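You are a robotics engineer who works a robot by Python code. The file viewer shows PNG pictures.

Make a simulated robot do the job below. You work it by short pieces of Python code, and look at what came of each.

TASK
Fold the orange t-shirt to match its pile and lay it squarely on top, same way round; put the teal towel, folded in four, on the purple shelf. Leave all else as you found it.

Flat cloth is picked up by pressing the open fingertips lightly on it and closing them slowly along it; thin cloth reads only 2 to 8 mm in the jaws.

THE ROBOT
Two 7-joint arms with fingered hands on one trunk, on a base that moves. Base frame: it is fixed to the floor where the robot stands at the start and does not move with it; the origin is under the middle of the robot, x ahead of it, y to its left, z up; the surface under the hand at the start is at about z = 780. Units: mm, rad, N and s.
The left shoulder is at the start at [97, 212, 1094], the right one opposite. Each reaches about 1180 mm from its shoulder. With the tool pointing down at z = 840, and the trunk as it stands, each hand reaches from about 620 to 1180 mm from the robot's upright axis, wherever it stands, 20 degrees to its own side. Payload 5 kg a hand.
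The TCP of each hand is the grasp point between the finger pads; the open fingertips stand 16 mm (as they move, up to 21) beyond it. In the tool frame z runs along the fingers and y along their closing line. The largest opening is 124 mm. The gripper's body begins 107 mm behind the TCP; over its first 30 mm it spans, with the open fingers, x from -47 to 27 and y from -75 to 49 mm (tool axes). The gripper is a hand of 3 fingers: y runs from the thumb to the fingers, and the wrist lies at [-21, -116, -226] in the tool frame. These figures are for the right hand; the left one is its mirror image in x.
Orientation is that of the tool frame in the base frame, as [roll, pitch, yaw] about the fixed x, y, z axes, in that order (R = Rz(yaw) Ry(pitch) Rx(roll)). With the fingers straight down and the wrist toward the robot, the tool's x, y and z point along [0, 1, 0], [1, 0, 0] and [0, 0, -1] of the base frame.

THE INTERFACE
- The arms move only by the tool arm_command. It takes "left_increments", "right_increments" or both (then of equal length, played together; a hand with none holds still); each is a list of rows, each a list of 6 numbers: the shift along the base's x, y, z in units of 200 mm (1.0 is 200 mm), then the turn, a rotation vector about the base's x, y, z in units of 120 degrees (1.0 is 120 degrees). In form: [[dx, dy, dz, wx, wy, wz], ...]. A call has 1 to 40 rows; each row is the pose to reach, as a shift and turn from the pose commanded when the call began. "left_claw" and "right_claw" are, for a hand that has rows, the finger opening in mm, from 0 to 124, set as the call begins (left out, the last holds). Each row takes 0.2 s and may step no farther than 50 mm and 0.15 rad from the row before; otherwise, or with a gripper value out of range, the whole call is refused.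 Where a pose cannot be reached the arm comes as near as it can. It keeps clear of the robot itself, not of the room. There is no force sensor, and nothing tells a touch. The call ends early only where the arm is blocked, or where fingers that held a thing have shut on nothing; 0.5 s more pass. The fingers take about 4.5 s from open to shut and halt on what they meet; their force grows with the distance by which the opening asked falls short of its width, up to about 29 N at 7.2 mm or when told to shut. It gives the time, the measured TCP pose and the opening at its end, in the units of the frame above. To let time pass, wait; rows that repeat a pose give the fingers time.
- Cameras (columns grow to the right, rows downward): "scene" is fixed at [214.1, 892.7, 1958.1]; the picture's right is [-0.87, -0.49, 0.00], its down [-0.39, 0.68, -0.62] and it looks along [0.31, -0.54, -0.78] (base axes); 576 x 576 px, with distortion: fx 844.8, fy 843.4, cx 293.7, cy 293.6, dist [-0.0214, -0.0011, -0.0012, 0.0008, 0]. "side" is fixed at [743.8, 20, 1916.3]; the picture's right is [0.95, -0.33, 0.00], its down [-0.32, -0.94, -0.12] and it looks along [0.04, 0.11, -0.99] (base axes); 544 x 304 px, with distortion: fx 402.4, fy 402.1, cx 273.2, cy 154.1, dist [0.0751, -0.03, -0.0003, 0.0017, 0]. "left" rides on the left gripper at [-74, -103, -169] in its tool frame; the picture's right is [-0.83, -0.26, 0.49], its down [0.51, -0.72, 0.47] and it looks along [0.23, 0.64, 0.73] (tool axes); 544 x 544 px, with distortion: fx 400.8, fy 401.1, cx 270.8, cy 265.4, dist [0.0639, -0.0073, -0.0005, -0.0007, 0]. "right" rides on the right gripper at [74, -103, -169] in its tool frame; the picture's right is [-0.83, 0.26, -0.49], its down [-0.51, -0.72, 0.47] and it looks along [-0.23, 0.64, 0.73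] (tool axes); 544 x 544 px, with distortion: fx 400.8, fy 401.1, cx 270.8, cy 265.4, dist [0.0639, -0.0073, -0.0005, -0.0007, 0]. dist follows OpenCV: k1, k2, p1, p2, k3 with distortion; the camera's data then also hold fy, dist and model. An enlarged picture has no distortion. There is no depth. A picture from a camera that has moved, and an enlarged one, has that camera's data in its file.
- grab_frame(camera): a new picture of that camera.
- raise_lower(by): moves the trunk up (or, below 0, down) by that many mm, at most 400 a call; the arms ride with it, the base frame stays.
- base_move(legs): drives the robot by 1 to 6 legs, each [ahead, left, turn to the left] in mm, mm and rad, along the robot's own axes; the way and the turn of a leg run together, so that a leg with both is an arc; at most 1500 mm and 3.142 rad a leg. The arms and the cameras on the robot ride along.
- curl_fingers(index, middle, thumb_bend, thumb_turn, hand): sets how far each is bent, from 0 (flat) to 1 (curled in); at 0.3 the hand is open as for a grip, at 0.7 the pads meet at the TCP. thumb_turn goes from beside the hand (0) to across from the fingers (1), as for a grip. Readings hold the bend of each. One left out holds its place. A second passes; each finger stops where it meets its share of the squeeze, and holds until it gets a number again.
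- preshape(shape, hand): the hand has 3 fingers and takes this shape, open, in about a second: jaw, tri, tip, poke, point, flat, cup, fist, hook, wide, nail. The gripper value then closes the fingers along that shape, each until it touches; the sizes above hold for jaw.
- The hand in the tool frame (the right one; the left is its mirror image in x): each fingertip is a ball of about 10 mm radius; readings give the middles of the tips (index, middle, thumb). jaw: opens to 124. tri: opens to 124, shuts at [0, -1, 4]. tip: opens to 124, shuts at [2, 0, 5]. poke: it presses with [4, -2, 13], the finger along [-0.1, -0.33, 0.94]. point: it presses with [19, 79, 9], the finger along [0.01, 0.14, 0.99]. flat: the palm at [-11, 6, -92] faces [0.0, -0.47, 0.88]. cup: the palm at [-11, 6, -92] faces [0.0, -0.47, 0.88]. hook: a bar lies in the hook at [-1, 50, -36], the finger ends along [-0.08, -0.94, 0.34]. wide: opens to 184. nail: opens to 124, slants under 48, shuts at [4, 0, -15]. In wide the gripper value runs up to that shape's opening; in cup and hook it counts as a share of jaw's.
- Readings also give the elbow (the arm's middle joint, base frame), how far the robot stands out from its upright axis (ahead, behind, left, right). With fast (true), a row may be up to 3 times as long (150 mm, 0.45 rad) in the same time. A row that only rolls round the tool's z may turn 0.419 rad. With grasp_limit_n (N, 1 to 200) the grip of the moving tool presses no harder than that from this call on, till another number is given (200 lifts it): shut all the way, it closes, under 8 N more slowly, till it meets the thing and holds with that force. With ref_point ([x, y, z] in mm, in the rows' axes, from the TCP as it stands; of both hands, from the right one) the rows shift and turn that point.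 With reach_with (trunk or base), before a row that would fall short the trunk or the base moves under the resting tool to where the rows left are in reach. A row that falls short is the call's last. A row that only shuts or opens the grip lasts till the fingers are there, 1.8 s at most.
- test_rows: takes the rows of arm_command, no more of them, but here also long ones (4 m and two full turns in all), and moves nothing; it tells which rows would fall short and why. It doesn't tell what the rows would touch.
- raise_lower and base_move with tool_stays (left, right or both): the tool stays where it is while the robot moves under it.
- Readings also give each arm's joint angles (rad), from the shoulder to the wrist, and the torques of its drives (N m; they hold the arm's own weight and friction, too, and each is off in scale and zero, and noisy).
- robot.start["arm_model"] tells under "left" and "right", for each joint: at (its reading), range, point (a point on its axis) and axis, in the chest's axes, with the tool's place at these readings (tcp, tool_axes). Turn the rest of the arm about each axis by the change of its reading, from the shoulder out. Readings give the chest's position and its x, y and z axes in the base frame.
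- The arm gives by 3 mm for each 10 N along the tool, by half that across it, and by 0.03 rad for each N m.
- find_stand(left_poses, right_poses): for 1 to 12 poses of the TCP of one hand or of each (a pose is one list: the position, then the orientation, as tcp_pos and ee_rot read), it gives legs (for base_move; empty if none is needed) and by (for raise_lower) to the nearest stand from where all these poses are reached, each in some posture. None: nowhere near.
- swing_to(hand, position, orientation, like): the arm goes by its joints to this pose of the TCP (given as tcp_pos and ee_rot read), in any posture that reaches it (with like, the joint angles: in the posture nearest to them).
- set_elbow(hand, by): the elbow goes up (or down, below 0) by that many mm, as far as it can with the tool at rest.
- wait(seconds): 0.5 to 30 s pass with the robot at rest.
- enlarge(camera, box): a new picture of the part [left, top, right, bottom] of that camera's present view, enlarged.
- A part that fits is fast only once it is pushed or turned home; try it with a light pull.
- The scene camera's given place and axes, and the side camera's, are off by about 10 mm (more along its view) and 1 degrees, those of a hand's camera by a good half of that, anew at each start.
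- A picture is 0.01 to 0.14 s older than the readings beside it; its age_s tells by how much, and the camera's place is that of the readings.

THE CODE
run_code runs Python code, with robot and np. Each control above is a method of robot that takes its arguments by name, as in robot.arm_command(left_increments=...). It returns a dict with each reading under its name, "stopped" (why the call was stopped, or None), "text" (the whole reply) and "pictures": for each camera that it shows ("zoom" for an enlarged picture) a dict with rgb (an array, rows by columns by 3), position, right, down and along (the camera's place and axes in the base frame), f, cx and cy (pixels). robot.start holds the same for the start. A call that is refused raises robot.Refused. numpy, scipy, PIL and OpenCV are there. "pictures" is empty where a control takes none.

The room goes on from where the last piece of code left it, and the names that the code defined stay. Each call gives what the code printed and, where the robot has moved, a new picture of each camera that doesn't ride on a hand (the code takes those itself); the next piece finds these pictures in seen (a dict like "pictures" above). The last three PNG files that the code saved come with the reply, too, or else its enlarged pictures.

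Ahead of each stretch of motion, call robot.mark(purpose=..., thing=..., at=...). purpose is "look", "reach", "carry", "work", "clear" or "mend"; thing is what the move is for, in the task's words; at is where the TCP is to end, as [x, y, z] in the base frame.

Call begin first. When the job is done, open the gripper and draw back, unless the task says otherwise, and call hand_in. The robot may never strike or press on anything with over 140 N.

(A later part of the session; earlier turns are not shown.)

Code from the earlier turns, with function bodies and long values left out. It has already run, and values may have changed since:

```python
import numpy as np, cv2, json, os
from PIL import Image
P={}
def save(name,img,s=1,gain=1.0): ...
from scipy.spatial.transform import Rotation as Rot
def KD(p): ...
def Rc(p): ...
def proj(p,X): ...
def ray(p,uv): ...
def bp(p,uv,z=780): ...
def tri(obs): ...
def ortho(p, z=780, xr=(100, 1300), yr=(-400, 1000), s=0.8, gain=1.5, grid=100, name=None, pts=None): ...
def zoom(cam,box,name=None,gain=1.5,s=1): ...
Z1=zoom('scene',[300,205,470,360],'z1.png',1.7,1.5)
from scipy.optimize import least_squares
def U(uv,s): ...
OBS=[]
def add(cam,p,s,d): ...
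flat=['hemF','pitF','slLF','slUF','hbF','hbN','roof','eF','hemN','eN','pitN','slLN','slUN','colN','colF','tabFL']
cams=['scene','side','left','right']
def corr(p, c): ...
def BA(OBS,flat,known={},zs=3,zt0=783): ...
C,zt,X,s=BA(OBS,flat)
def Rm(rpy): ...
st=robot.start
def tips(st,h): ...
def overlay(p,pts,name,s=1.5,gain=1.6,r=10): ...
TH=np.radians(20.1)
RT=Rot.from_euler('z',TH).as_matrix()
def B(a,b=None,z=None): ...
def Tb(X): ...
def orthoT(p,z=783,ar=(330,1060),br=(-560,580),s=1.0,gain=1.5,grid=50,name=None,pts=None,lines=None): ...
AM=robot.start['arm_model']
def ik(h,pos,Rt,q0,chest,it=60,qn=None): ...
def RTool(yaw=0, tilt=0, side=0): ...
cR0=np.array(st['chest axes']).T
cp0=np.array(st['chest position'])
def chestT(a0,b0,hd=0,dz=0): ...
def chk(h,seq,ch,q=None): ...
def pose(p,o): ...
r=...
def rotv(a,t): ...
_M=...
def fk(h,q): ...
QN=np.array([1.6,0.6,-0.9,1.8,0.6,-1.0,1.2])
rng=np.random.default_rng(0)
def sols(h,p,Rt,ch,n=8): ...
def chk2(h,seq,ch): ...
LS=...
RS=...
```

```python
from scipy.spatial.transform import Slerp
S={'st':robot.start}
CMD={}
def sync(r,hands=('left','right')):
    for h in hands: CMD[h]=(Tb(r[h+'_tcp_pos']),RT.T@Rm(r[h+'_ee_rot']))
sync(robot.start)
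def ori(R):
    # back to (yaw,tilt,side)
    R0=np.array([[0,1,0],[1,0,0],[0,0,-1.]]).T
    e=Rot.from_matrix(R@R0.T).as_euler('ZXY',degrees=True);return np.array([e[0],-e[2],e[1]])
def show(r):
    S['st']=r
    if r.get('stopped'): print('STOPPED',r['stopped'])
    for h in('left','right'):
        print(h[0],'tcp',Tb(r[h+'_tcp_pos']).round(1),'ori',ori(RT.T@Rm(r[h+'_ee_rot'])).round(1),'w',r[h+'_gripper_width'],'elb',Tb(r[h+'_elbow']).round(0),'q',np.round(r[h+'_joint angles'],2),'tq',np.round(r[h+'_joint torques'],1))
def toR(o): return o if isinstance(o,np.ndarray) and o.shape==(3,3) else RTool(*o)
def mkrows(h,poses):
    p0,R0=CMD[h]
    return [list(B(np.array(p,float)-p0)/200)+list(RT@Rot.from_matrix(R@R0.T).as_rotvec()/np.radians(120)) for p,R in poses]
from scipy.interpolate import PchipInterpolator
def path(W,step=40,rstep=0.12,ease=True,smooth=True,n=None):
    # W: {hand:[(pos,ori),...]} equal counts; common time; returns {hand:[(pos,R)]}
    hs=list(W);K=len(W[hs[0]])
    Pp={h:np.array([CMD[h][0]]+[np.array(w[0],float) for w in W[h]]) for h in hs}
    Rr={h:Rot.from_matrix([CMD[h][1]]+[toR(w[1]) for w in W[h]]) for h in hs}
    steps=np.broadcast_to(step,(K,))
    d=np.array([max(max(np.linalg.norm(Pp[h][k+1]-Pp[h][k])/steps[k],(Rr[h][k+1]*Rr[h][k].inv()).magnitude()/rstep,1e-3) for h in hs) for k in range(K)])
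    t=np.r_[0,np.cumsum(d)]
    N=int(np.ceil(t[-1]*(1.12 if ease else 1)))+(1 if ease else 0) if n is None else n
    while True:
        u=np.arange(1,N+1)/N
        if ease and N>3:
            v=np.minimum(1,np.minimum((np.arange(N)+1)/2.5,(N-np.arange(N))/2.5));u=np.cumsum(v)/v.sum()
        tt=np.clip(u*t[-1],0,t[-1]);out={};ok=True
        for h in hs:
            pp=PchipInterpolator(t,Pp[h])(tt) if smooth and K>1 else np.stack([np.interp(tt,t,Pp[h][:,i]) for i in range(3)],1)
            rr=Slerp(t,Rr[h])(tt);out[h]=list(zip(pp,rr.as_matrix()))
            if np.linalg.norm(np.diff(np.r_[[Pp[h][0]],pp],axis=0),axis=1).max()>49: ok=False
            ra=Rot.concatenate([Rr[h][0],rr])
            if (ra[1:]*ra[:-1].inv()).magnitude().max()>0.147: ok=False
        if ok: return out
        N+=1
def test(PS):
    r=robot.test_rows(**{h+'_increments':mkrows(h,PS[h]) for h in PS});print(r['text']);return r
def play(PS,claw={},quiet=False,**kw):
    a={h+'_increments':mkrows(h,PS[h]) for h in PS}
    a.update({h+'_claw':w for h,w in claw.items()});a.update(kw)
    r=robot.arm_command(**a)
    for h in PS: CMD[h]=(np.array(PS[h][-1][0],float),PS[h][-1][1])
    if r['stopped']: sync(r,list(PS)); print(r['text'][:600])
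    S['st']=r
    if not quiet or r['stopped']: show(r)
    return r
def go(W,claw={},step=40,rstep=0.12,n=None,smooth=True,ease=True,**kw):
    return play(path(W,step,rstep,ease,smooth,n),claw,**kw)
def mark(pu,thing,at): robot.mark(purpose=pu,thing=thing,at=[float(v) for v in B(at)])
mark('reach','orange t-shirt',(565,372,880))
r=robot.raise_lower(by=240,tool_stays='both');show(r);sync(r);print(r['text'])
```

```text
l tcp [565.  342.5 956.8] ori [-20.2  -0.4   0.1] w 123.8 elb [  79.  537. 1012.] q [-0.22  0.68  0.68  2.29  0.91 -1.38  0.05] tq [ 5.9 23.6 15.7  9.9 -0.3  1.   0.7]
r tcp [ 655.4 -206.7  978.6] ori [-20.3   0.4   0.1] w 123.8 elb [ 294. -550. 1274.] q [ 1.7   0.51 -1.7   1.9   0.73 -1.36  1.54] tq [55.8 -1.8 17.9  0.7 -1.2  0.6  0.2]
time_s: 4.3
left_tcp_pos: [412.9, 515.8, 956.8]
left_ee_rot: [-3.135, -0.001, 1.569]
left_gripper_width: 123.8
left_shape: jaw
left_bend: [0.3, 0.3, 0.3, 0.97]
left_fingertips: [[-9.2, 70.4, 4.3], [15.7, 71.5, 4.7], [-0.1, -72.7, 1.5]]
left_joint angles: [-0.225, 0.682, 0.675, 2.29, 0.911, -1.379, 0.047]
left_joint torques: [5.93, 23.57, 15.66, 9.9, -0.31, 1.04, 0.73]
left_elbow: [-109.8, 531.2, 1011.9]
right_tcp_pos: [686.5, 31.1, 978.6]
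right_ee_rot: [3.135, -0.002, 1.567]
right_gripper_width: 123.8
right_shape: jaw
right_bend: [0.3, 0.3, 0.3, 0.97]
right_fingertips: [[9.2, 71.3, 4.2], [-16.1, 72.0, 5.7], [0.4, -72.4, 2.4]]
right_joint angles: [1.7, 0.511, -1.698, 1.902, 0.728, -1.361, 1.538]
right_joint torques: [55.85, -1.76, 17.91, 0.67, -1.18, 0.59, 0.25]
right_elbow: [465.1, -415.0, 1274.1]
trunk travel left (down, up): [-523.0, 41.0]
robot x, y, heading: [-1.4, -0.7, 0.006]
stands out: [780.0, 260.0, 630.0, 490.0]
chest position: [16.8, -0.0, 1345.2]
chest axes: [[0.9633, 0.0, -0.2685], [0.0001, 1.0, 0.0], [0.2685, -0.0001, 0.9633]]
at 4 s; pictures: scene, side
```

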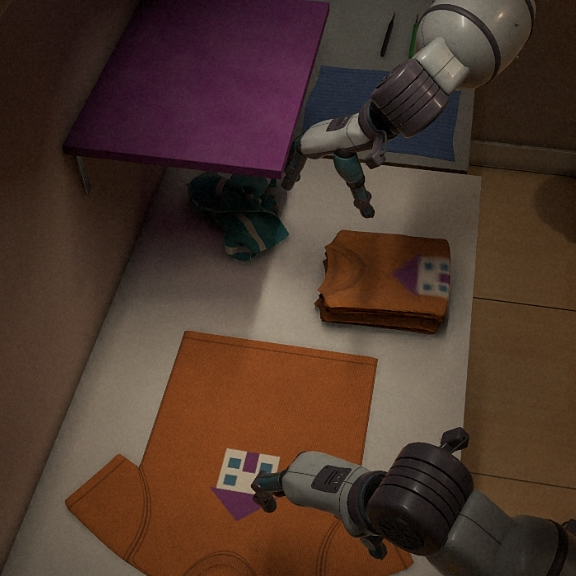

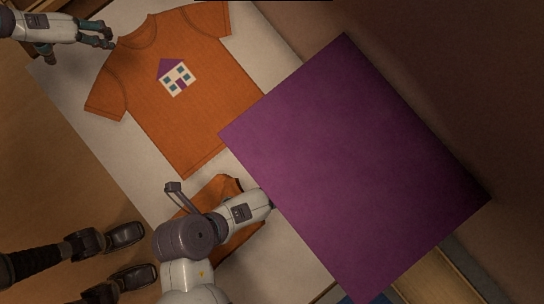

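```python
cR0=np.array(r['chest axes']).T;cp0=np.array(r['chest position'])
def curq(h): return np.array(S['st'][h+'_joint angles'])
def sim(h,seq,ch,q=None,start=None,sub=5,verbose=True):
    q=curq(h) if q is None else q
    lo,hi=np.array(AM[h]['range']).T
    x,R,_,_=fk(h,q);p0=ch[1]@x+ch[0];R0=ch[1]@R
    for p,o in seq:
        p=np.array(p,float);R1=toR(o);sl=Slerp([0,1],Rot.from_matrix([R0,R1]));worst=9;we=0
        for t in np.arange(1,sub+1)/sub:
            q,e,er,pts=ik(h,p0+(p-p0)*t,sl(t).as_matrix(),q,ch,it=18)
            worst=min(worst,np.minimum(q-lo,hi-q).min());we=max(we,e+300*er)
        if verbose: print(h[0],p,o if not isinstance(o,np.ndarray) else '','err',round(we),'margin',round(worst,2),'elb',pts[3].round(0),'q',q.round(2))
        p0,R0=p,R1
    return q
LS=[((565,372,900),(30,)),((565,372,800),(60,)),((565,372,800),(85,)),((620,300,1200),(50,20)),((900,355,1230),(0,35)),((510,355,810),(0,35)),((580,470,800),(-80,)),((580,140,810),(-80,)),((900,50,800),(-70,)),((900,200,800),(-70,)),((480,290,800),(-25,)),((900,290,830),(-25,))]
RS=[((830,372,800),(75,)),((800,150,1200),(45,20)),((900,85,1230),(0,35)),((510,85,810),(0,35)),((900,385,800),(70,)),((580,-35,800),(80,)),((580,300,800),(80,)),((480,150,800),(25,))]
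for a0,b0,hd in [(40,200,0),(20,170,8)]:
    print(a0,b0,hd);ch=chestT(a0,b0,hd)
    sim('left',LS,ch);sim('right',RS,ch)
```

```text
40 200 0
l [565. 372. 900.] (30,) err 0 margin 0.08 elb [177. 606. 913.] q [ 0.43  0.45 -0.51  2.3  -0.1  -1.9   1.05]
l [565. 372. 800.] (60,) err 0 margin 0.11 elb [ 84. 362. 863.] q [ 0.22 -0.09 -0.24  2.06 -0.72 -1.75  1.03]
l [565. 372. 800.] (85,) err 0 margin 0.14 elb [116. 281. 880.] q [ 0.28 -0.27 -0.14  1.95 -0.96 -1.86  1.27]
l [ 620.  300. 1200.] (50, 20) err 0 margin 0.01 elb [309. 217. 968.] q [ 0.76 -0.39 -0.4   2.22 -1.28 -1.95  0.32]
l [ 900.  355. 1230.] (0, 35) err 0 margin 0.1 elb [ 414.  481. 1006.] q [ 0.99  0.16 -0.21  1.88  0.03 -1.32  0.25]
l [510. 355. 810.] (0, 35) err 0 margin 0.2 elb [-133.  521.  922.] q [-0.27  0.25 -0.24  2.25 -0.59 -0.53  0.72]
l [580. 470. 800.] (-80,) err 0 margin 0.26 elb [ 246.  832. 1183.] q [ 1.05  1.14 -1.28  1.83  1.71 -0.8  -1.  ]
l [580. 140. 810.] (-80,) err 0 margin 0.61 elb [ 382.  653. 1060.] q [ 1.08  0.6  -1.29  1.86  1.1  -0.94 -0.28]
l [900.  50. 800.] (-70,) err 0 margin 0.39 elb [ 502.  375. 1122.] q [ 1.34 -0.01 -1.12  0.62  1.4  -0.92 -0.85]
l [900. 200. 800.] (-70,) err 0 margin 0.45 elb [ 482.  496. 1099.] q [ 1.27  0.24 -1.04  0.84  1.42 -1.   -0.91]
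l [480. 290. 800.] (-25,) err 0 margin 0.21 elb [ 192.  758. 1028.] q [ 0.57  0.87 -1.03  2.3   0.23 -1.16  0.82]
l [900. 290. 830.] (-25,) err 0 margin 0.36 elb [ 432.  598. 1078.] q [ 1.16  0.46 -1.02  1.27  0.79 -0.94  0.25]
r [830. 372. 800.] (75,) err 0 margin 0.54 elb [ 509.  -40. 1135.] q [ 1.39  0.13 -1.46  0.95  1.57 -0.8  -0.67]
r [ 800.  150. 1200.] (45, 20) err 0 margin 0.65 elb [ 421. -334. 1257.] q [ 1.56  0.81 -1.13  1.86  1.22 -0.87  0.26]
r [ 900.   85. 1230.] (0, 35) err 0 margin 0.6 elb [ 446. -291. 1216.] q [ 1.47  0.69 -1.07  1.87  0.27 -1.24  1.09]
r [510.  85. 810.] (0, 35) err 0 margin 0.21 elb [ 153. -351. 1009.] q [ 0.47  0.86 -1.25  2.24 -0.84 -1.27  1.59]
r [900. 385. 800.] (70,) err 0 margin 0.33 elb [ 514.   57. 1156.] q [ 1.44 -0.07 -1.44  0.51  1.73 -0.81 -0.88]
r [580. -35. 800.] (80,) err 0 margin 0.66 elb [ 260. -421. 1170.] q [ 1.06  1.09 -1.28  1.85  1.63 -0.79 -0.9 ]
r [580. 300. 800.] (80,) err 0 margin 0.61 elb [ 393. -218. 1044.] q [ 1.07  0.52 -1.3   1.81  1.05 -0.95 -0.25]
r [480. 150. 800.] (25,) err 0 margin 0.23 elb [ 209. -324. 1001.] q [ 0.6   0.78 -1.06  2.28  0.19 -1.23  0.83]
20 170 8
l [565. 372. 900.] (30,) err 0 margin 0.11 elb [154. 589. 925.] q [ 0.56  0.44 -0.61  2.2  -0.02 -1.84  1.02]
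l [565. 372. 800.] (60,) err 0 margin 0.15 elb [ 88. 381. 864.] q [ 0.33  0.   -0.37  1.97 -0.61 -1.77  1.08]
l [565. 372. 800.] (85,) err 0 margin 0.15 elb [115. 271. 882.] q [ 0.35 -0.25 -0.22  1.86 -0.92 -1.85  1.26]
l [ 620.  300. 1200.] (50, 20) err 0 margin 0.02 elb [296. 227. 975.] q [ 0.79 -0.38 -0.45  2.14 -1.16 -1.95  0.37]
l [ 900.  355. 1230.] (0, 35) err 0 margin 0.11 elb [ 383.  498. 1039.] q [ 1.09  0.16 -0.36  1.74  0.11 -1.22  0.32]
l [510. 355. 810.] (0, 35) err 0 margin 0.28 elb [-130.  527.  909.] q [-0.11  0.37 -0.36  2.19 -0.49 -0.56  0.72]
l [580. 470. 800.] (-80,) err 0 margin 0.34 elb [ 217.  792. 1174.] q [ 1.23  0.98 -1.41  1.68  1.79 -0.87 -1.11]
l [580. 140. 810.] (-80,) err 0 margin 0.73 elb [ 341.  629. 1073.] q [ 1.17  0.5  -1.37  1.75  1.22 -0.93 -0.42]
l [900.  50. 800.] (-70,) err 24 margin 0.17 elb [ 461.  305. 1152.] q [ 1.39 -0.23 -1.12  0.33  1.49 -0.94 -1.08]
l [900. 200. 800.] (-70,) err 11 margin 0.12 elb [ 461.  404. 1138.] q [ 1.37 -0.02 -1.02  0.45  1.48 -1.04 -1.18]
l [480. 290. 800.] (-25,) err 0 margin 0.3 elb [ 138.  726. 1022.] q [ 0.68  0.8  -1.08  2.21  0.34 -1.11  0.68]
l [900. 290. 830.] (-25,) err 0 margin 0.46 elb [ 404.  545. 1092.] q [ 1.25  0.29 -1.07  1.07  0.88 -0.89  0.09]
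r [830. 372. 800.] (75,) err 0 margin 0.64 elb [ 521.  -51. 1140.] q [ 1.4   0.23 -1.44  0.95  1.57 -0.77 -0.63]
r [ 800.  150. 1200.] (45, 20) err 0 margin 0.63 elb [ 439. -350. 1266.] q [ 1.56  0.92 -1.13  1.88  1.18 -0.86  0.34]
r [ 900.   85. 1230.] (0, 35) err 0 margin 0.58 elb [ 464. -306. 1228.] q [ 1.47  0.8  -1.07  1.89  0.27 -1.27  1.14]
r [510.  85. 810.] (0, 35) err 0 margin 0.21 elb [ 207. -364. 1013.] q [ 0.46  0.87 -1.24  2.24 -0.83 -1.4   1.64]
r [900. 385. 800.] (70,) err 0 margin 0.37 elb [ 521.   45. 1157.] q [ 1.44  0.04 -1.4   0.52  1.72 -0.8  -0.84]
r [580. -35. 800.] (80,) err 0 margin 0.63 elb [ 291. -443. 1194.] q [ 1.01  1.2  -1.27  1.89  1.62 -0.7  -0.83]
r [580. 300. 800.] (80,) err 0 margin 0.59 elb [ 419. -229. 1055.] q [ 1.06  0.59 -1.26  1.81  1.02 -0.92 -0.17]
r [480. 150. 800.] (25,) err 0 margin 0.23 elb [ 253. -341. 1011.] q [ 0.58  0.82 -1.03  2.28  0.16 -1.26  0.94]
at 4 s; pictures: none, as the robot has not moved
```

```python
def frames(cs=('left','right')):
    for c in cs: P[c]=robot.grab_frame(camera=c)['pictures'][c]
def base_to(a0,b0,hd,**kw):
    x,y,th=S['st']['robot x, y, heading']
    d=B(a0,b0,0)[:2]-[x,y];t=TH+np.radians(hd)-th
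    c,s_=np.cos(th+t/2),np.sin(th+t/2);v=np.array([c*d[0]+s_*d[1],-s_*d[0]+c*d[1]])/np.sinc(t/2/np.pi)
    r=robot.base_move(legs=[[float(v[0]),float(v[1]),float(t)]],**kw);show(r);sync(r)
    x,y,th=r['robot x, y, heading'];print('base',Tb([x,y,0]).round(1),np.degrees(th-TH).round(1));return r
mark('reach','orange t-shirt',(700,90,940))
PS=path({'right':[((615,-185,965),(-12,)),((640,-40,950),(15,)),((720,90,940),(40,))]})
test(PS)
r=play(PS,{'right':40})
frames();PR1=P['right']
r=base_to(40,200,0,tool_stays='both')
frames();save('l.png',P['left']['rgb'],1.5,1.4);save('r.png',P['right']['rgb'],1.5,1.4)
print(r['right_fingertips'])
```

```text
every row is in reach
right fingertips at the last pose, as now bent (base frame): [[673.0, 398.0, 937.0], [695.0, 387.0, 936.0], [609.0, 270.0, 939.0]]
l tcp [565.2 342.3 957.8] ori [-20.3  -0.4   0. ] w 123.8 elb [  80.  536. 1012.] q [-0.22  0.68  0.68  2.29  0.91 -1.38  0.05] tq [ 5.2 24.  16.1  9.3 -0.2  1.2  0.6]
r tcp [720.5  90.9 940.4] ori [40.1  0.2  0.1] w 37.4 elb [ 411. -362. 1268.] q [ 1.71  0.05 -1.78  1.45  1.13 -0.76  0.55] tq [62.1 -2.9 19.3 -1.4 -0.2  2.   0.2]
l tcp [564.7 341.2 958.1] ori [-20.   -0.3   0. ] w 123.8 elb [192. 650. 940.] q [ 0.46  0.55 -0.34  2.37  0.49 -1.62  0.36] tq [23.6 10.4 11.2 11.  -1.1  1.2  0.7]
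r tcp [719.8  89.5 941.1] ori [39.9  0.1  0.1] w 37.4 elb [ 413. -353. 1302.] q [ 1.76  0.86 -1.85  1.9   1.05 -0.69  0.58] tq [52.4 -2.5 17.6 -1.5 -0.   1.8  0.1]
base [ 39.3 200.3   0. ] -0.3
[[7.8, 29.9, 5.0], [-15.4, 30.1, 5.1], [-0.1, -31.3, 4.0]]
at 12 s; pictures: scene, side, l.png, r.png
```

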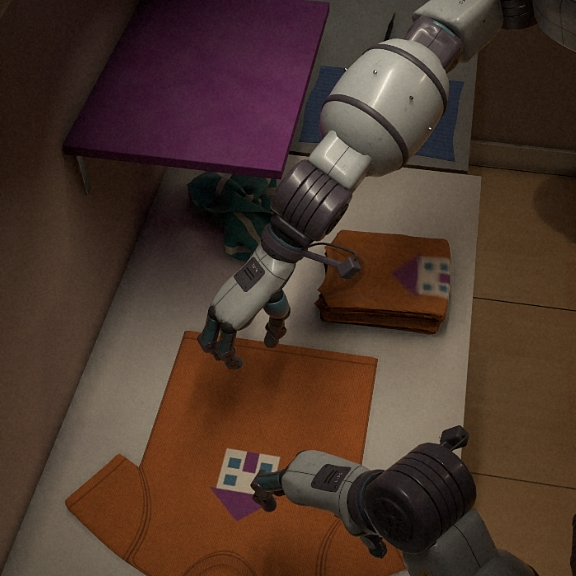

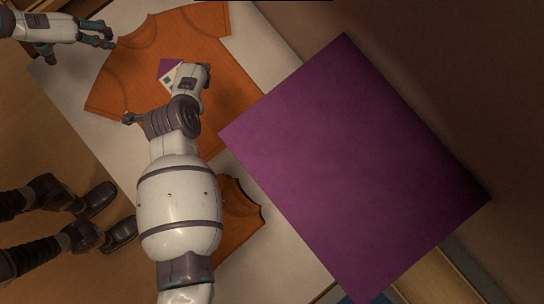

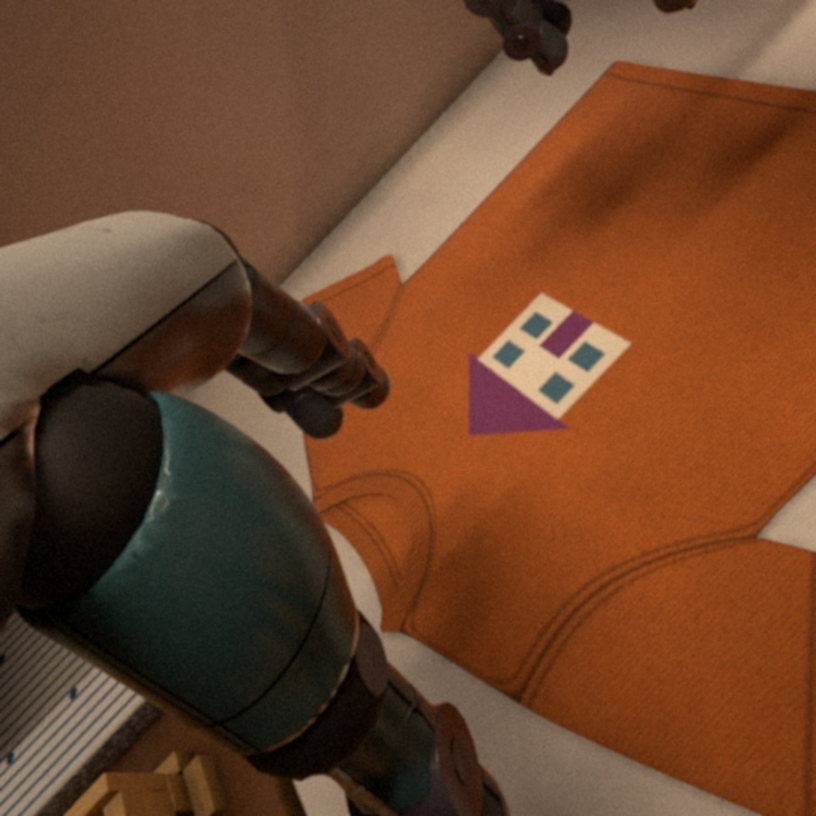

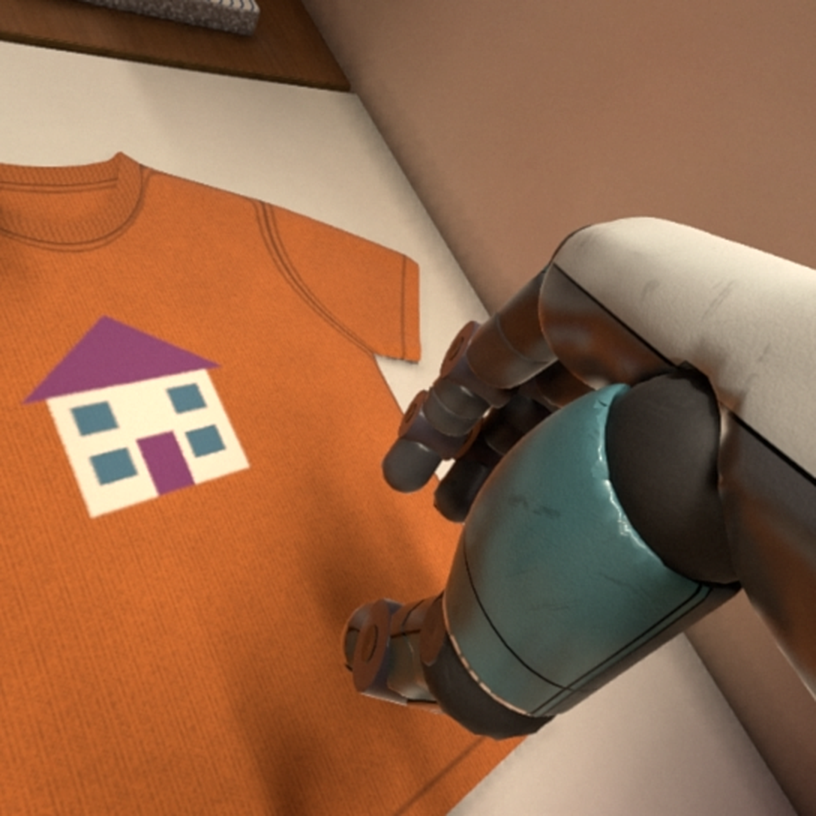

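```python
add('right',P['right'],1.5,dict(hbF=(249,466),hbN=(92,517),roof=(104,316),eF=(220,366),eN=(23,403),colF=(121,152),slUF=(417,261),slLF=(420,361),pitF=(375,354)))
C,zt,X,s=BA(OBS,flat);print(C,zt,s.cost,np.abs(s.fun[:2*len(OBS)]).max())
for k in ['colF','colN','slUF','slUN','hemF','hemN','pc1','pc2','shFL']: print(k,Tb(X[k]).round(1))
def cam(c,p=None): return corr(P[c] if p is None else p,C[c])
print('seam F',Tb(bp(cam('right'),U((262,201),1.5),zt)),'seam N',Tb(bp(cam('left'),U((520,700),1.5),zt)))
def chest():
    r=S['st'];return Tb(r['chest position']),RT.T@np.array(r['chest axes']).T
def boxd(p,lo,hi): return np.linalg.norm(np.maximum(0,np.maximum(np.array(lo)-p,p-np.array(hi))),axis=-1)
SH=([690,-487,1128],[1012,-65,1153])
def body(h,p,R,pts=None):
    m=1 if h=='right' else -1
    L=[([0,0,0],15),([0,0,-50],45),([-10*m,0,-110],55),([-10*m,-50,-165],50),([-21*m,-90,-200],70),([-21*m,-116,-226],75),([74*m,-103,-169],28)]
    out=[(p+R@np.array(v,float),r_) for v,r_ in L]
    if pts is not None:
        for t,r_ in [(0,65),(.2,55),(.4,60),(.55,82),(.7,82),(.85,60)]: out.append((pts[3]+(pts[5]-pts[3])*t,r_))
    return out
def clear(PS):
    ch=chest();bd={}
    for h in('left','right'):
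        q=curq(h);lo,hi=np.array(AM[h]['range']).T;bd[h]=[];m=9;we=0;ds=[];dw=[]
        for p,R in (PS[h] if h in PS else [CMD[h]]):
            q,e,er,pts=ik(h,p,R,q,ch,it=14);m=min(m,np.minimum(q-lo,hi-q).min());we=max(we,e+300*er)
            b=body(h,p,R,pts);bd[h].append(b);ds.append(min(boxd(c,*SH)-r_ for c,r_ in b));dw.append(min(1008-c[0]-r_ for c,r_ in b))
        if h in PS: print(h,'rows',len(ds),'ikerr',round(we),'margin',round(m,2),'shelf',round(min(ds)),'@',int(np.argmin(ds)),'wall',round(min(dw)))
    n=max(len(v) for v in bd.values())
    d=[min(np.linalg.norm(c1-c2)-r1-r2 for c1,r1 in bd['left'][min(i,len(bd['left'])-1)] for c2,r2 in bd['right'][min(i,len(bd['right'])-1)]) for i in range(n)]
    print('arms apart',round(min(d)),'@',int(np.argmin(d)))
PS=path({'left':[((560,345,900),(35,)),((556,343,825),(68,))],'right':[((800,270,900),(65,)),((828,346,825),(72,))]})
clear(PS);test(PS)
```

```text
{'scene': array([-5.229, -0.721, -2.165, -0.005, -0.023, -0.003]), 'side': array([-1.841,  2.268, -3.139, -0.005, -0.005,  0.008]), 'left': array([-1.046, -6.499,  8.258,  0.007,  0.   ,  0.001]), 'right': array([-0.672, -0.577,  4.036,  0.006, -0.006, -0.005])} 783.1682099599711 14.70572718492202 1.4001876176712358
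colF [758.2 416.4 783.1]
colN [648.2 416.7 783.1]
slUF [964.3 305.2 783.4]
slUN [444.2 306.7 783.2]
hemF [867.2 -32.4 782.9]
hemN [536.3 -31.4 783.2]
pc1 [ 652.1 -116.1  838.3]
pc2 [ 654.9 -211.7  841.3]
shFL [ 695.6  -68.7 1150.5]
seam F [[845.207 373.742 783.168]] seam N [[560.669 374.261 783.168]]
left rows 16 ikerr 13 margin 0.0 shelf 299 @ 15 wall 385
right rows 16 ikerr 0 margin 0.59 shelf -11 @ 4 wall 115
arms apart 63 @ 15
every row is in reach
left fingertips at the last pose, as now bent (base frame): [[416.0, 584.0, 821.0], [391.0, 585.0, 820.0], [402.0, 442.0, 823.0]]
right fingertips at the last pose, as now bent (base frame): [[650.0, 640.0, 820.0], [673.0, 640.0, 820.0], [660.0, 579.0, 821.0]]
at 12 s; pictures: scene, side
```

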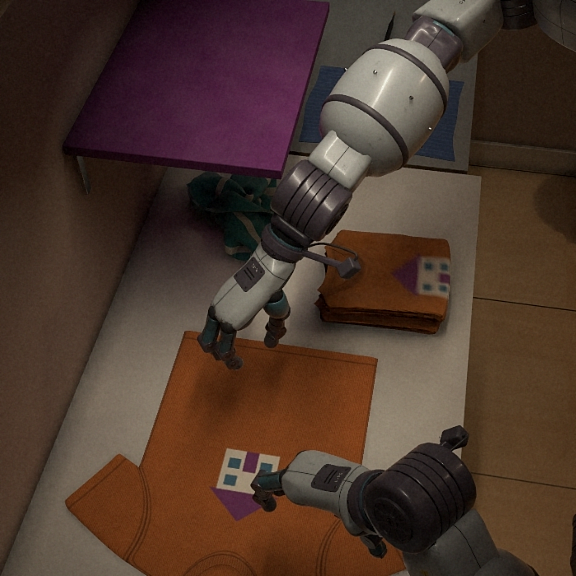

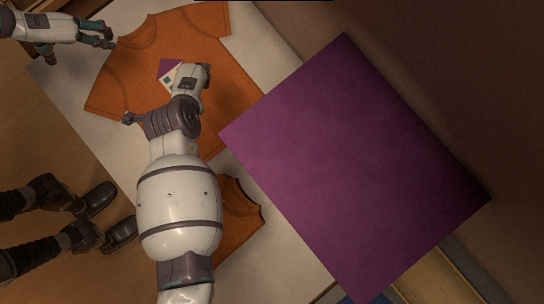

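```python
PS=path({'left':[((560,345,905),(28,)),((559,343,822),(66,))],'right':[((728,235,930),(46,)),((835,343,822),(70,))]})
clear(PS)
mark('reach','orange t-shirt',(835,343,822))
r=play(PS,{'left':40})
frames();save('l.png',P['left']['rgb'],1.5,1.4);save('r.png',P['right']['rgb'],1.5,1.4)
overlay(cam('left'),tips(r,'left'),'l.png');overlay(cam('right'),tips(r,'right'),'r.png')
print(r['left_fingertips'],r['right_fingertips'],r['chest position'])
```

```text
left rows 16 ikerr 3 margin 0.0 shelf 301 @ 13 wall 385
right rows 16 ikerr 0 margin 0.6 shelf 10 @ 0 wall 109
arms apart 43 @ 9
l tcp [559.4 343.6 821.4] ori [66.1  0.1  0.1] w 40.1 elb [135. 432. 864.] q [ 0.32  0.08 -0.44  2.07 -0.62 -2.01  1.3 ] tq [22.  -5.2  1.9 15.  -2.   0.6  0.8]
r tcp [835.1 344.  821.6] ori [70.1 -0.1  0. ] w 37.4 elb [ 529.  -76. 1194.] q [ 1.54  0.2  -1.72  1.06  1.72 -0.65 -0.52] tq [69.3 -2.1 15.6 -1.3  0.9  1.5  0.4]
[[-8.0, 28.6, 4.8], [15.4, 29.8, 5.6], [0.1, -30.5, 4.6]] [[7.8, 29.9, 5.0], [-15.4, 30.1, 5.1], [-0.1, -31.3, 4.0]] [-13.1, 207.4, 1345.6]
at 16 s; pictures: scene, side, l.png, r.png
```

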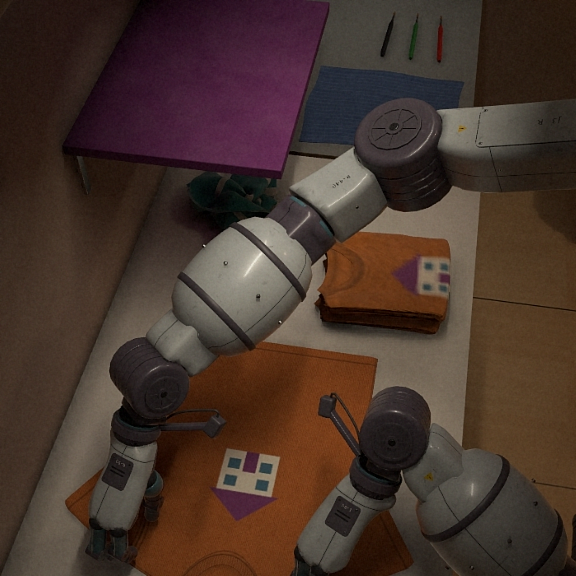

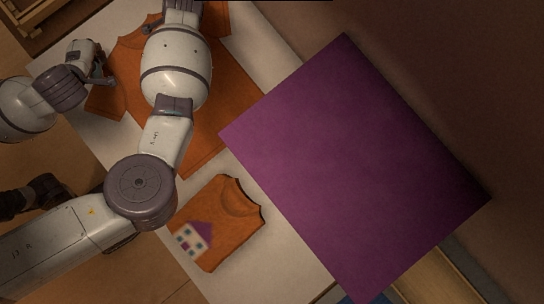

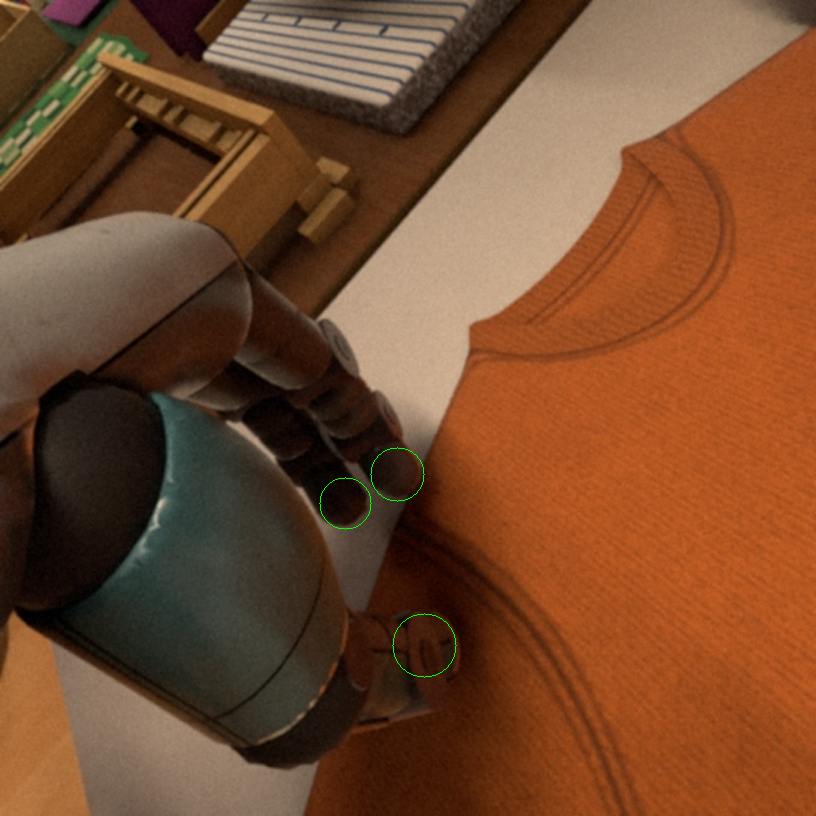

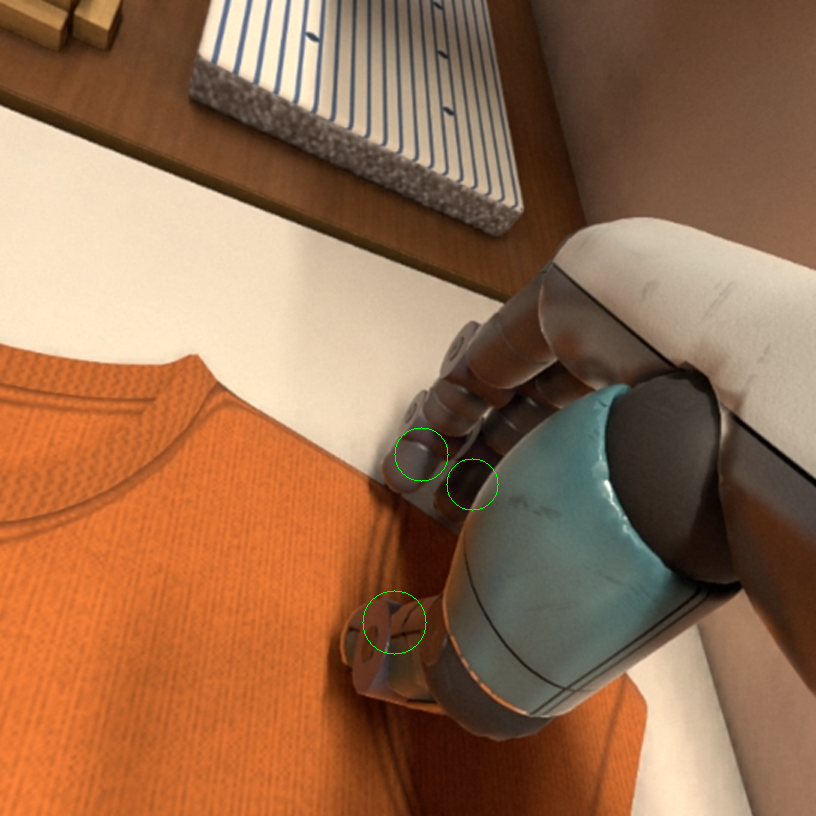

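```python
add('left',P['left'],1.5,dict(colN=(471,325),colF=(622,151)))
add('right',P['right'],1.5,dict(colF=(196,355),slUF=(647,712)))
TIPO=[('left',P['left'],tips(r,'left')[0],U((396,475),1.5)),('left',P['left'],tips(r,'left')[1],U((344,504),1.5)),('right',P['right'],tips(r,'right')[0],U((408,466),1.5)),('right',P['right'],tips(r,'right')[1],U((457,497),1.5))]
Zs=zoom('side',[60,110,330,290],'z.png',1.5,2.5)
def BA2(zs=4,zt0=783):
    names=sorted({o[2] for o in OBS})
    views=[];vi=[]
    for c,p,k,uv in OBS:
        key=(c,tuple(np.round(p['position'],0)))
        if c in('left','right'):
            if key not in views: views.append(key)
            vi.append(views.index(key))
        else: vi.append(-1)
    nv=len(views)
    x0=np.r_[np.concatenate([C[c] for c in cams]),zt0,np.zeros(6*nv),np.ravel([X[n] if n in X else bp(*[(o[1],o[3]) for o in OBS if o[2]==n][0],783)[0] for n in names])]
    sig={'scene':[8,8,14,.012,.012,.012],'side':[8,8,14,.012,.012,.012],'left':[4,4,6,.007,.007,.007],'right':[4,4,6,.007,.007,.007]}
    def res(x):
        Cc={c:x[6*i:6*i+6] for i,c in enumerate(cams)};z=x[24];V=x[25:25+6*nv].reshape(-1,6);Xx=dict(zip(names,x[25+6*nv:].reshape(-1,3)))
        rr=[]
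        for (c,p,k,uv),v in zip(OBS,vi): rr+=list((proj(corr(p,Cc[c]+(V[v] if v>=0 else 0)),Xx[k])[0]-uv)/(0.7*max(1,p['f']/900)))
        for c,p,q,uv in TIPO: rr+=list((proj(corr(p,Cc[c]),q)[0]-uv)/1.5)
        for c in cams: rr+=list(Cc[c]/np.array(sig[c]))
        rr+=list((V/np.array([2,2,2,.004,.004,.004])).ravel());rr.append((z-zt0)/zs)
        rr+=[(Xx[n][2]-z)/1.0 for n in names if n in flat]
        return np.array(rr)
    s=least_squares(res,x0,x_scale='jac');x=s.x
    print('cost',s.cost,'views',x[25:25+6*nv].reshape(-1,6)[:,:3].round(1).tolist())
    return {c:x[6*i:6*i+6] for i,c in enumerate(cams)},x[24],dict(zip(names,x[25+6*nv:].reshape(-1,3)))
C,zt,X=BA2();print(C,zt)
for k in ['colF','colN','slUF','slUN','hemF','hemN','pc1','pc2','shFL','tabFL']: print(k,Tb(X[k]).round(1))
a=orthoT(cam('left'),ar=(480,680),br=(280,440),s=3,pts=Tb(tips(r,'left')),grid=20)
b=orthoT(cam('right'),ar=(730,930),br=(280,440),s=3,pts=Tb(tips(r,'right')),grid=20)
Image.fromarray(np.hstack([a,b])).save('a.png')
```

```text
cost 28.180979210715346 views [[-2.3, -1.5, 1.5], [-0.0, 1.1, -0.5], [-0.3, 1.3, -1.8], [-0.4, -0.4, -1.0], [-1.8, 0.4, 2.7]]
{'scene': array([-5.131,  3.253, -2.564,  0.   , -0.024, -0.002]), 'side': array([ 0.129,  2.83 , -5.238, -0.003, -0.005,  0.008]), 'left': array([-0.943, -7.035,  6.461,  0.008,  0.001, -0.   ]), 'right': array([ 4.442, -4.602,  5.569,  0.007, -0.007, -0.01 ])} 786.2452694682723
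colF [760.9 417.5 785.4]
colN [651.2 416.5 786.4]
slUF [966.2 303.8 786.4]
slUN [447.1 306.5 786.2]
hemF [870.1 -33.2 786. ]
hemN [539.2 -31.6 786.3]
pc1 [ 655.1 -120.9  835.8]
pc2 [ 658.7 -218.9  837.1]
shFL [ 697.7  -69.2 1152. ]
tabFL [394.  509.9 786.2]
at 16 s; pictures: z.png, a.png
```

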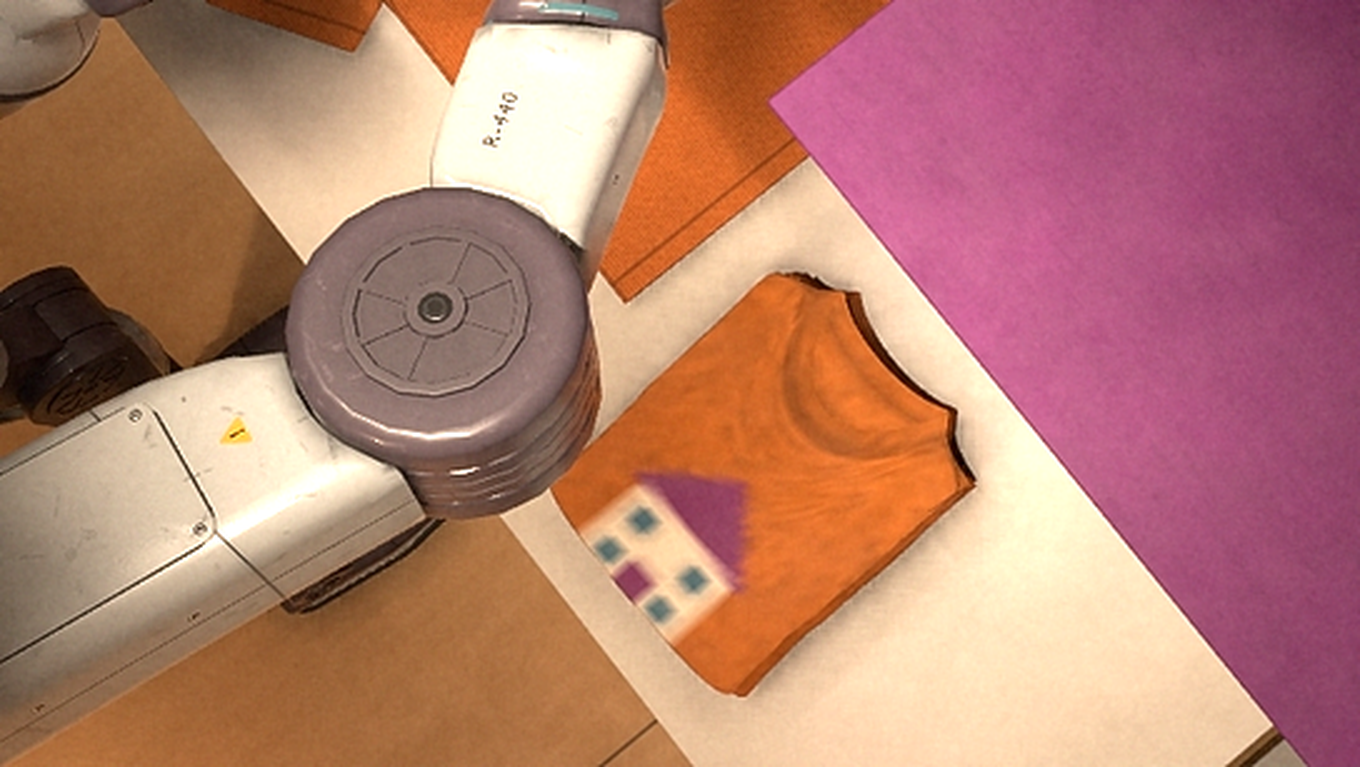

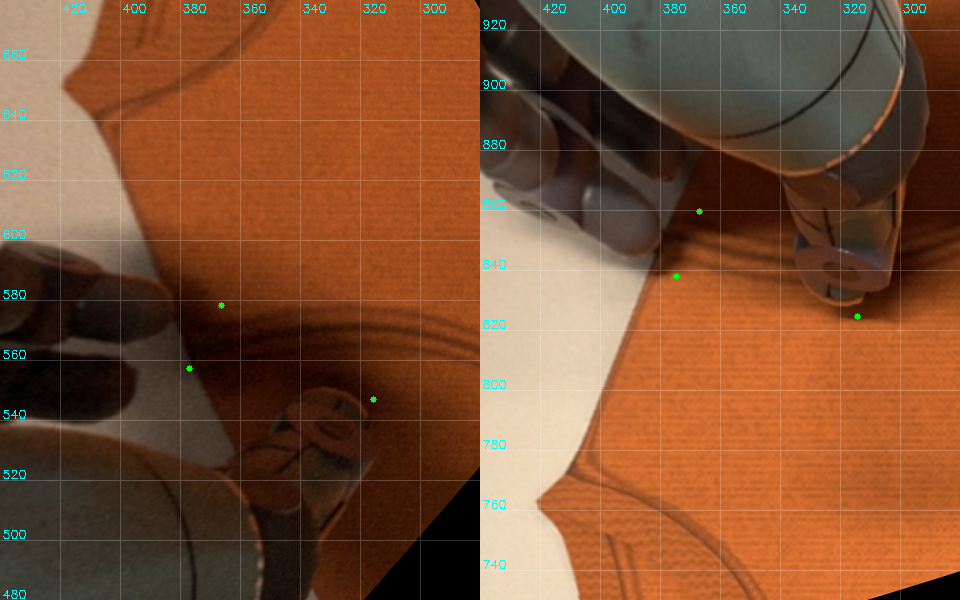

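```python
def force(r,h,r0):
    # rough force from the torque change
    q=np.array(r[h+'_joint angles']);x,R,pts,ax=fk(h,q);J=np.cross(ax,x-pts)/1000
    dt=np.array(r[h+'_joint torques'])-np.array(r0[h+'_joint torques'])
    F=np.linalg.lstsq(J,-dt,rcond=None)[0];return (chest()[1]@F).round(1)
def brief(r,r0=None,hs=('left','right')):
    for h in hs: print(h[0],'cmd',CMD[h][0].round(1),'tcp',Tb(r[h+'_tcp_pos']).round(1),'w',r[h+'_gripper_width'],'tips',r[h+'_fingertips'],'bend',r[h+'_bend'],'F',force(r,h,r0) if r0 else '')
r0=S['st']
mark('reach','orange t-shirt',(845,341,797))
r=go({'left':[((565,345,803),(66,))],'right':[((845,341,803),(70,))]},step=8,quiet=True);brief(r,r0);r1=r
r=go({'left':[((565,345,797),(66,))],'right':[((845,341,797),(70,))]},step=4,quiet=True);brief(r,r1)
frames();save('l.png',P['left']['rgb'],1.5,1.6);save('r.png',P['right']['rgb'],1.5,1.4)
```

```text
l cmd [565. 345. 803.] tcp [565.8 345.2 802.8] w 40.1 tips [[-8.0, 28.6, 4.8], [15.4, 29.8, 5.6], [0.1, -30.5, 4.6]] bend [0.57, 0.57, 0.57, 1.0] F [ 2.8 -0.9 -1.5]
r cmd [845. 341. 803.] tcp [845.  341.3 802.7] w 37.4 tips [[7.8, 29.9, 5.0], [-15.4, 30.1, 5.1], [-0.1, -31.3, 4.0]] bend [0.57, 0.57, 0.58, 1.0] F [ 2.8 -1.1 -0.4]
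l cmd [565. 345. 797.] tcp [564.9 345.4 797.5] w 40.1 tips [[-8.0, 28.6, 4.8], [15.4, 29.8, 5.6], [0.1, -30.5, 4.6]] bend [0.57, 0.57, 0.57, 1.0] F [-0.4  0.3  2.3]
r cmd [845. 341. 797.] tcp [845.4 342.  801. ] w 42.8 tips [[7.5, 28.9, 4.4], [-15.0, 29.0, 5.0], [0.2, -31.9, 3.2]] bend [0.58, 0.58, 0.55, 1.0] F [-3.9 -3.4 14. ]
at 18 s; pictures: scene, side, l.png, r.png
```

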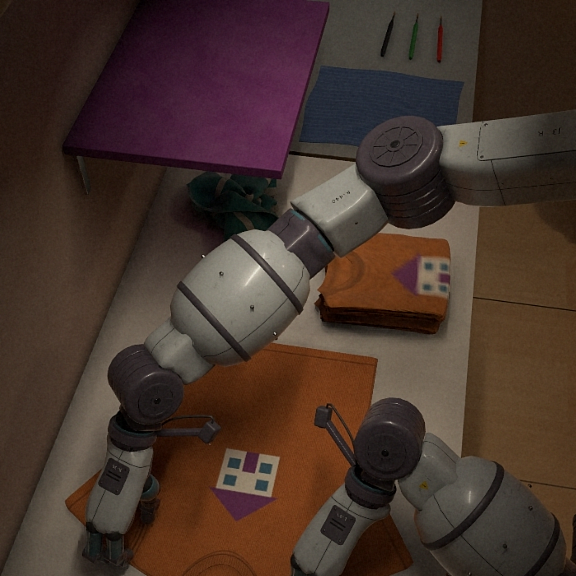

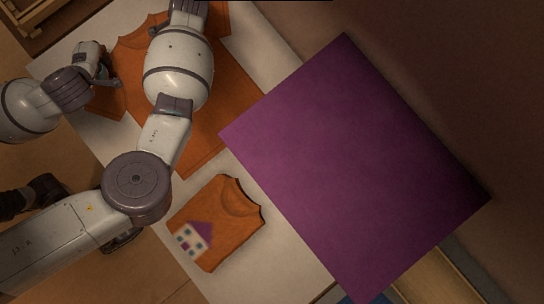

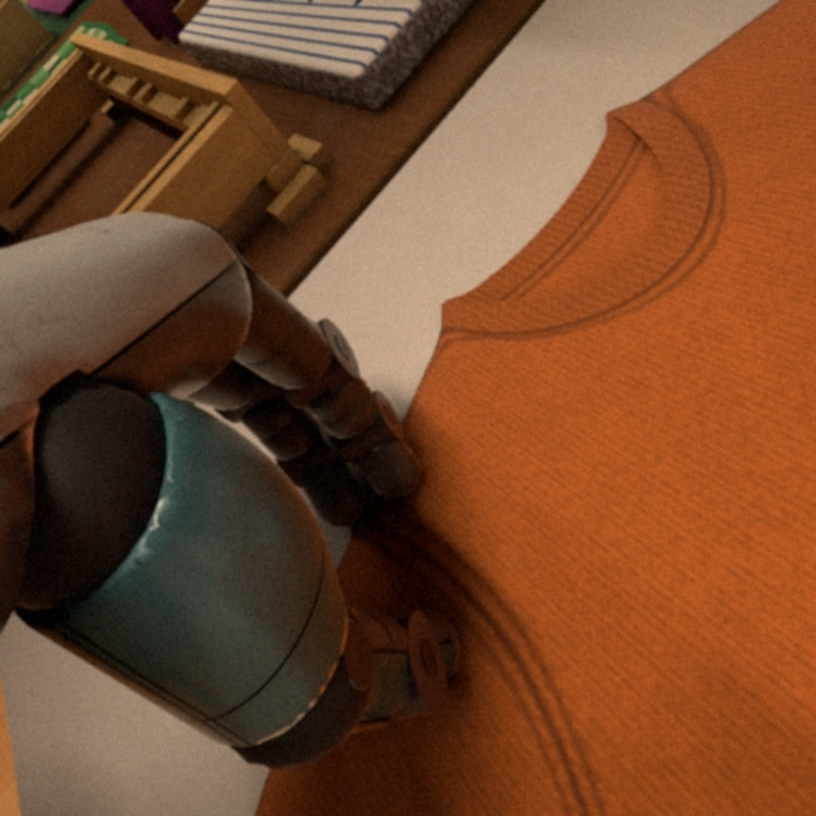

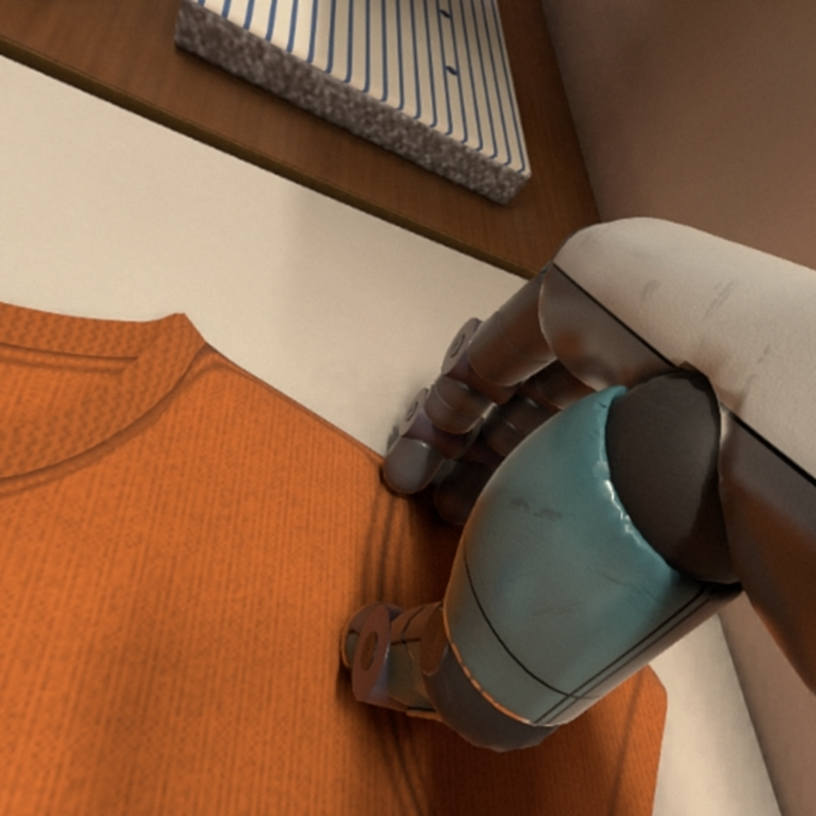

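```python
mark('work','orange t-shirt',(845,341,798))
r=go({'left':[((565,345,794),(66,))],'right':[((845,341,798.5),(70,))]},n=1,quiet=True);brief(r,r1)
def hold(hs,claw,n=1,**kw): return play({h:[CMD[h]]*n for h in hs},claw,quiet=True,**kw)
r=hold(['left','right'],{'left':0,'right':0},n=1);brief(r,r1);print(r['time_s'])
frames();save('l.png',P['left']['rgb'],1.5,1.6);save('r.png',P['right']['rgb'],1.5,1.4)
```

```text
l cmd [565. 345. 794.] tcp [565.1 345.4 797.3] w 40.1 tips [[-8.0, 28.6, 4.8], [15.4, 29.8, 5.6], [0.1, -30.5, 4.6]] bend [0.57, 0.57, 0.57, 1.0] F [-1.4  1.   9.3]
r cmd [845.  341.  798.5] tcp [845.  341.9 800.6] w 33.7 tips [[7.9, 23.1, 4.1], [-15.3, 25.3, 4.2], [0.6, -23.1, 1.5]] bend [0.62, 0.61, 0.59, 1.0] F [-2.8 -1.3  7.2]
l cmd [565. 345. 794.] tcp [565.4 344.7 797.4] w 0.0 tips [[-8.8, 3.6, 4.9], [15.9, 1.9, 3.7], [-0.9, -12.3, 4.8]] bend [0.7, 0.71, 0.7, 1.0] F [ 1.3 -0.7  8.8]
r cmd [845.  341.  798.5] tcp [844.4 341.8 801.5] w 1.7 tips [[6.1, 9.8, 4.2], [-14.5, 6.4, 3.0], [0.3, -2.2, 0.3]] bend [0.7, 0.71, 0.71, 1.0] F [-1.7  1.2  7.3]
21.2
at 21 s; pictures: scene, side, l.png, r.png
```

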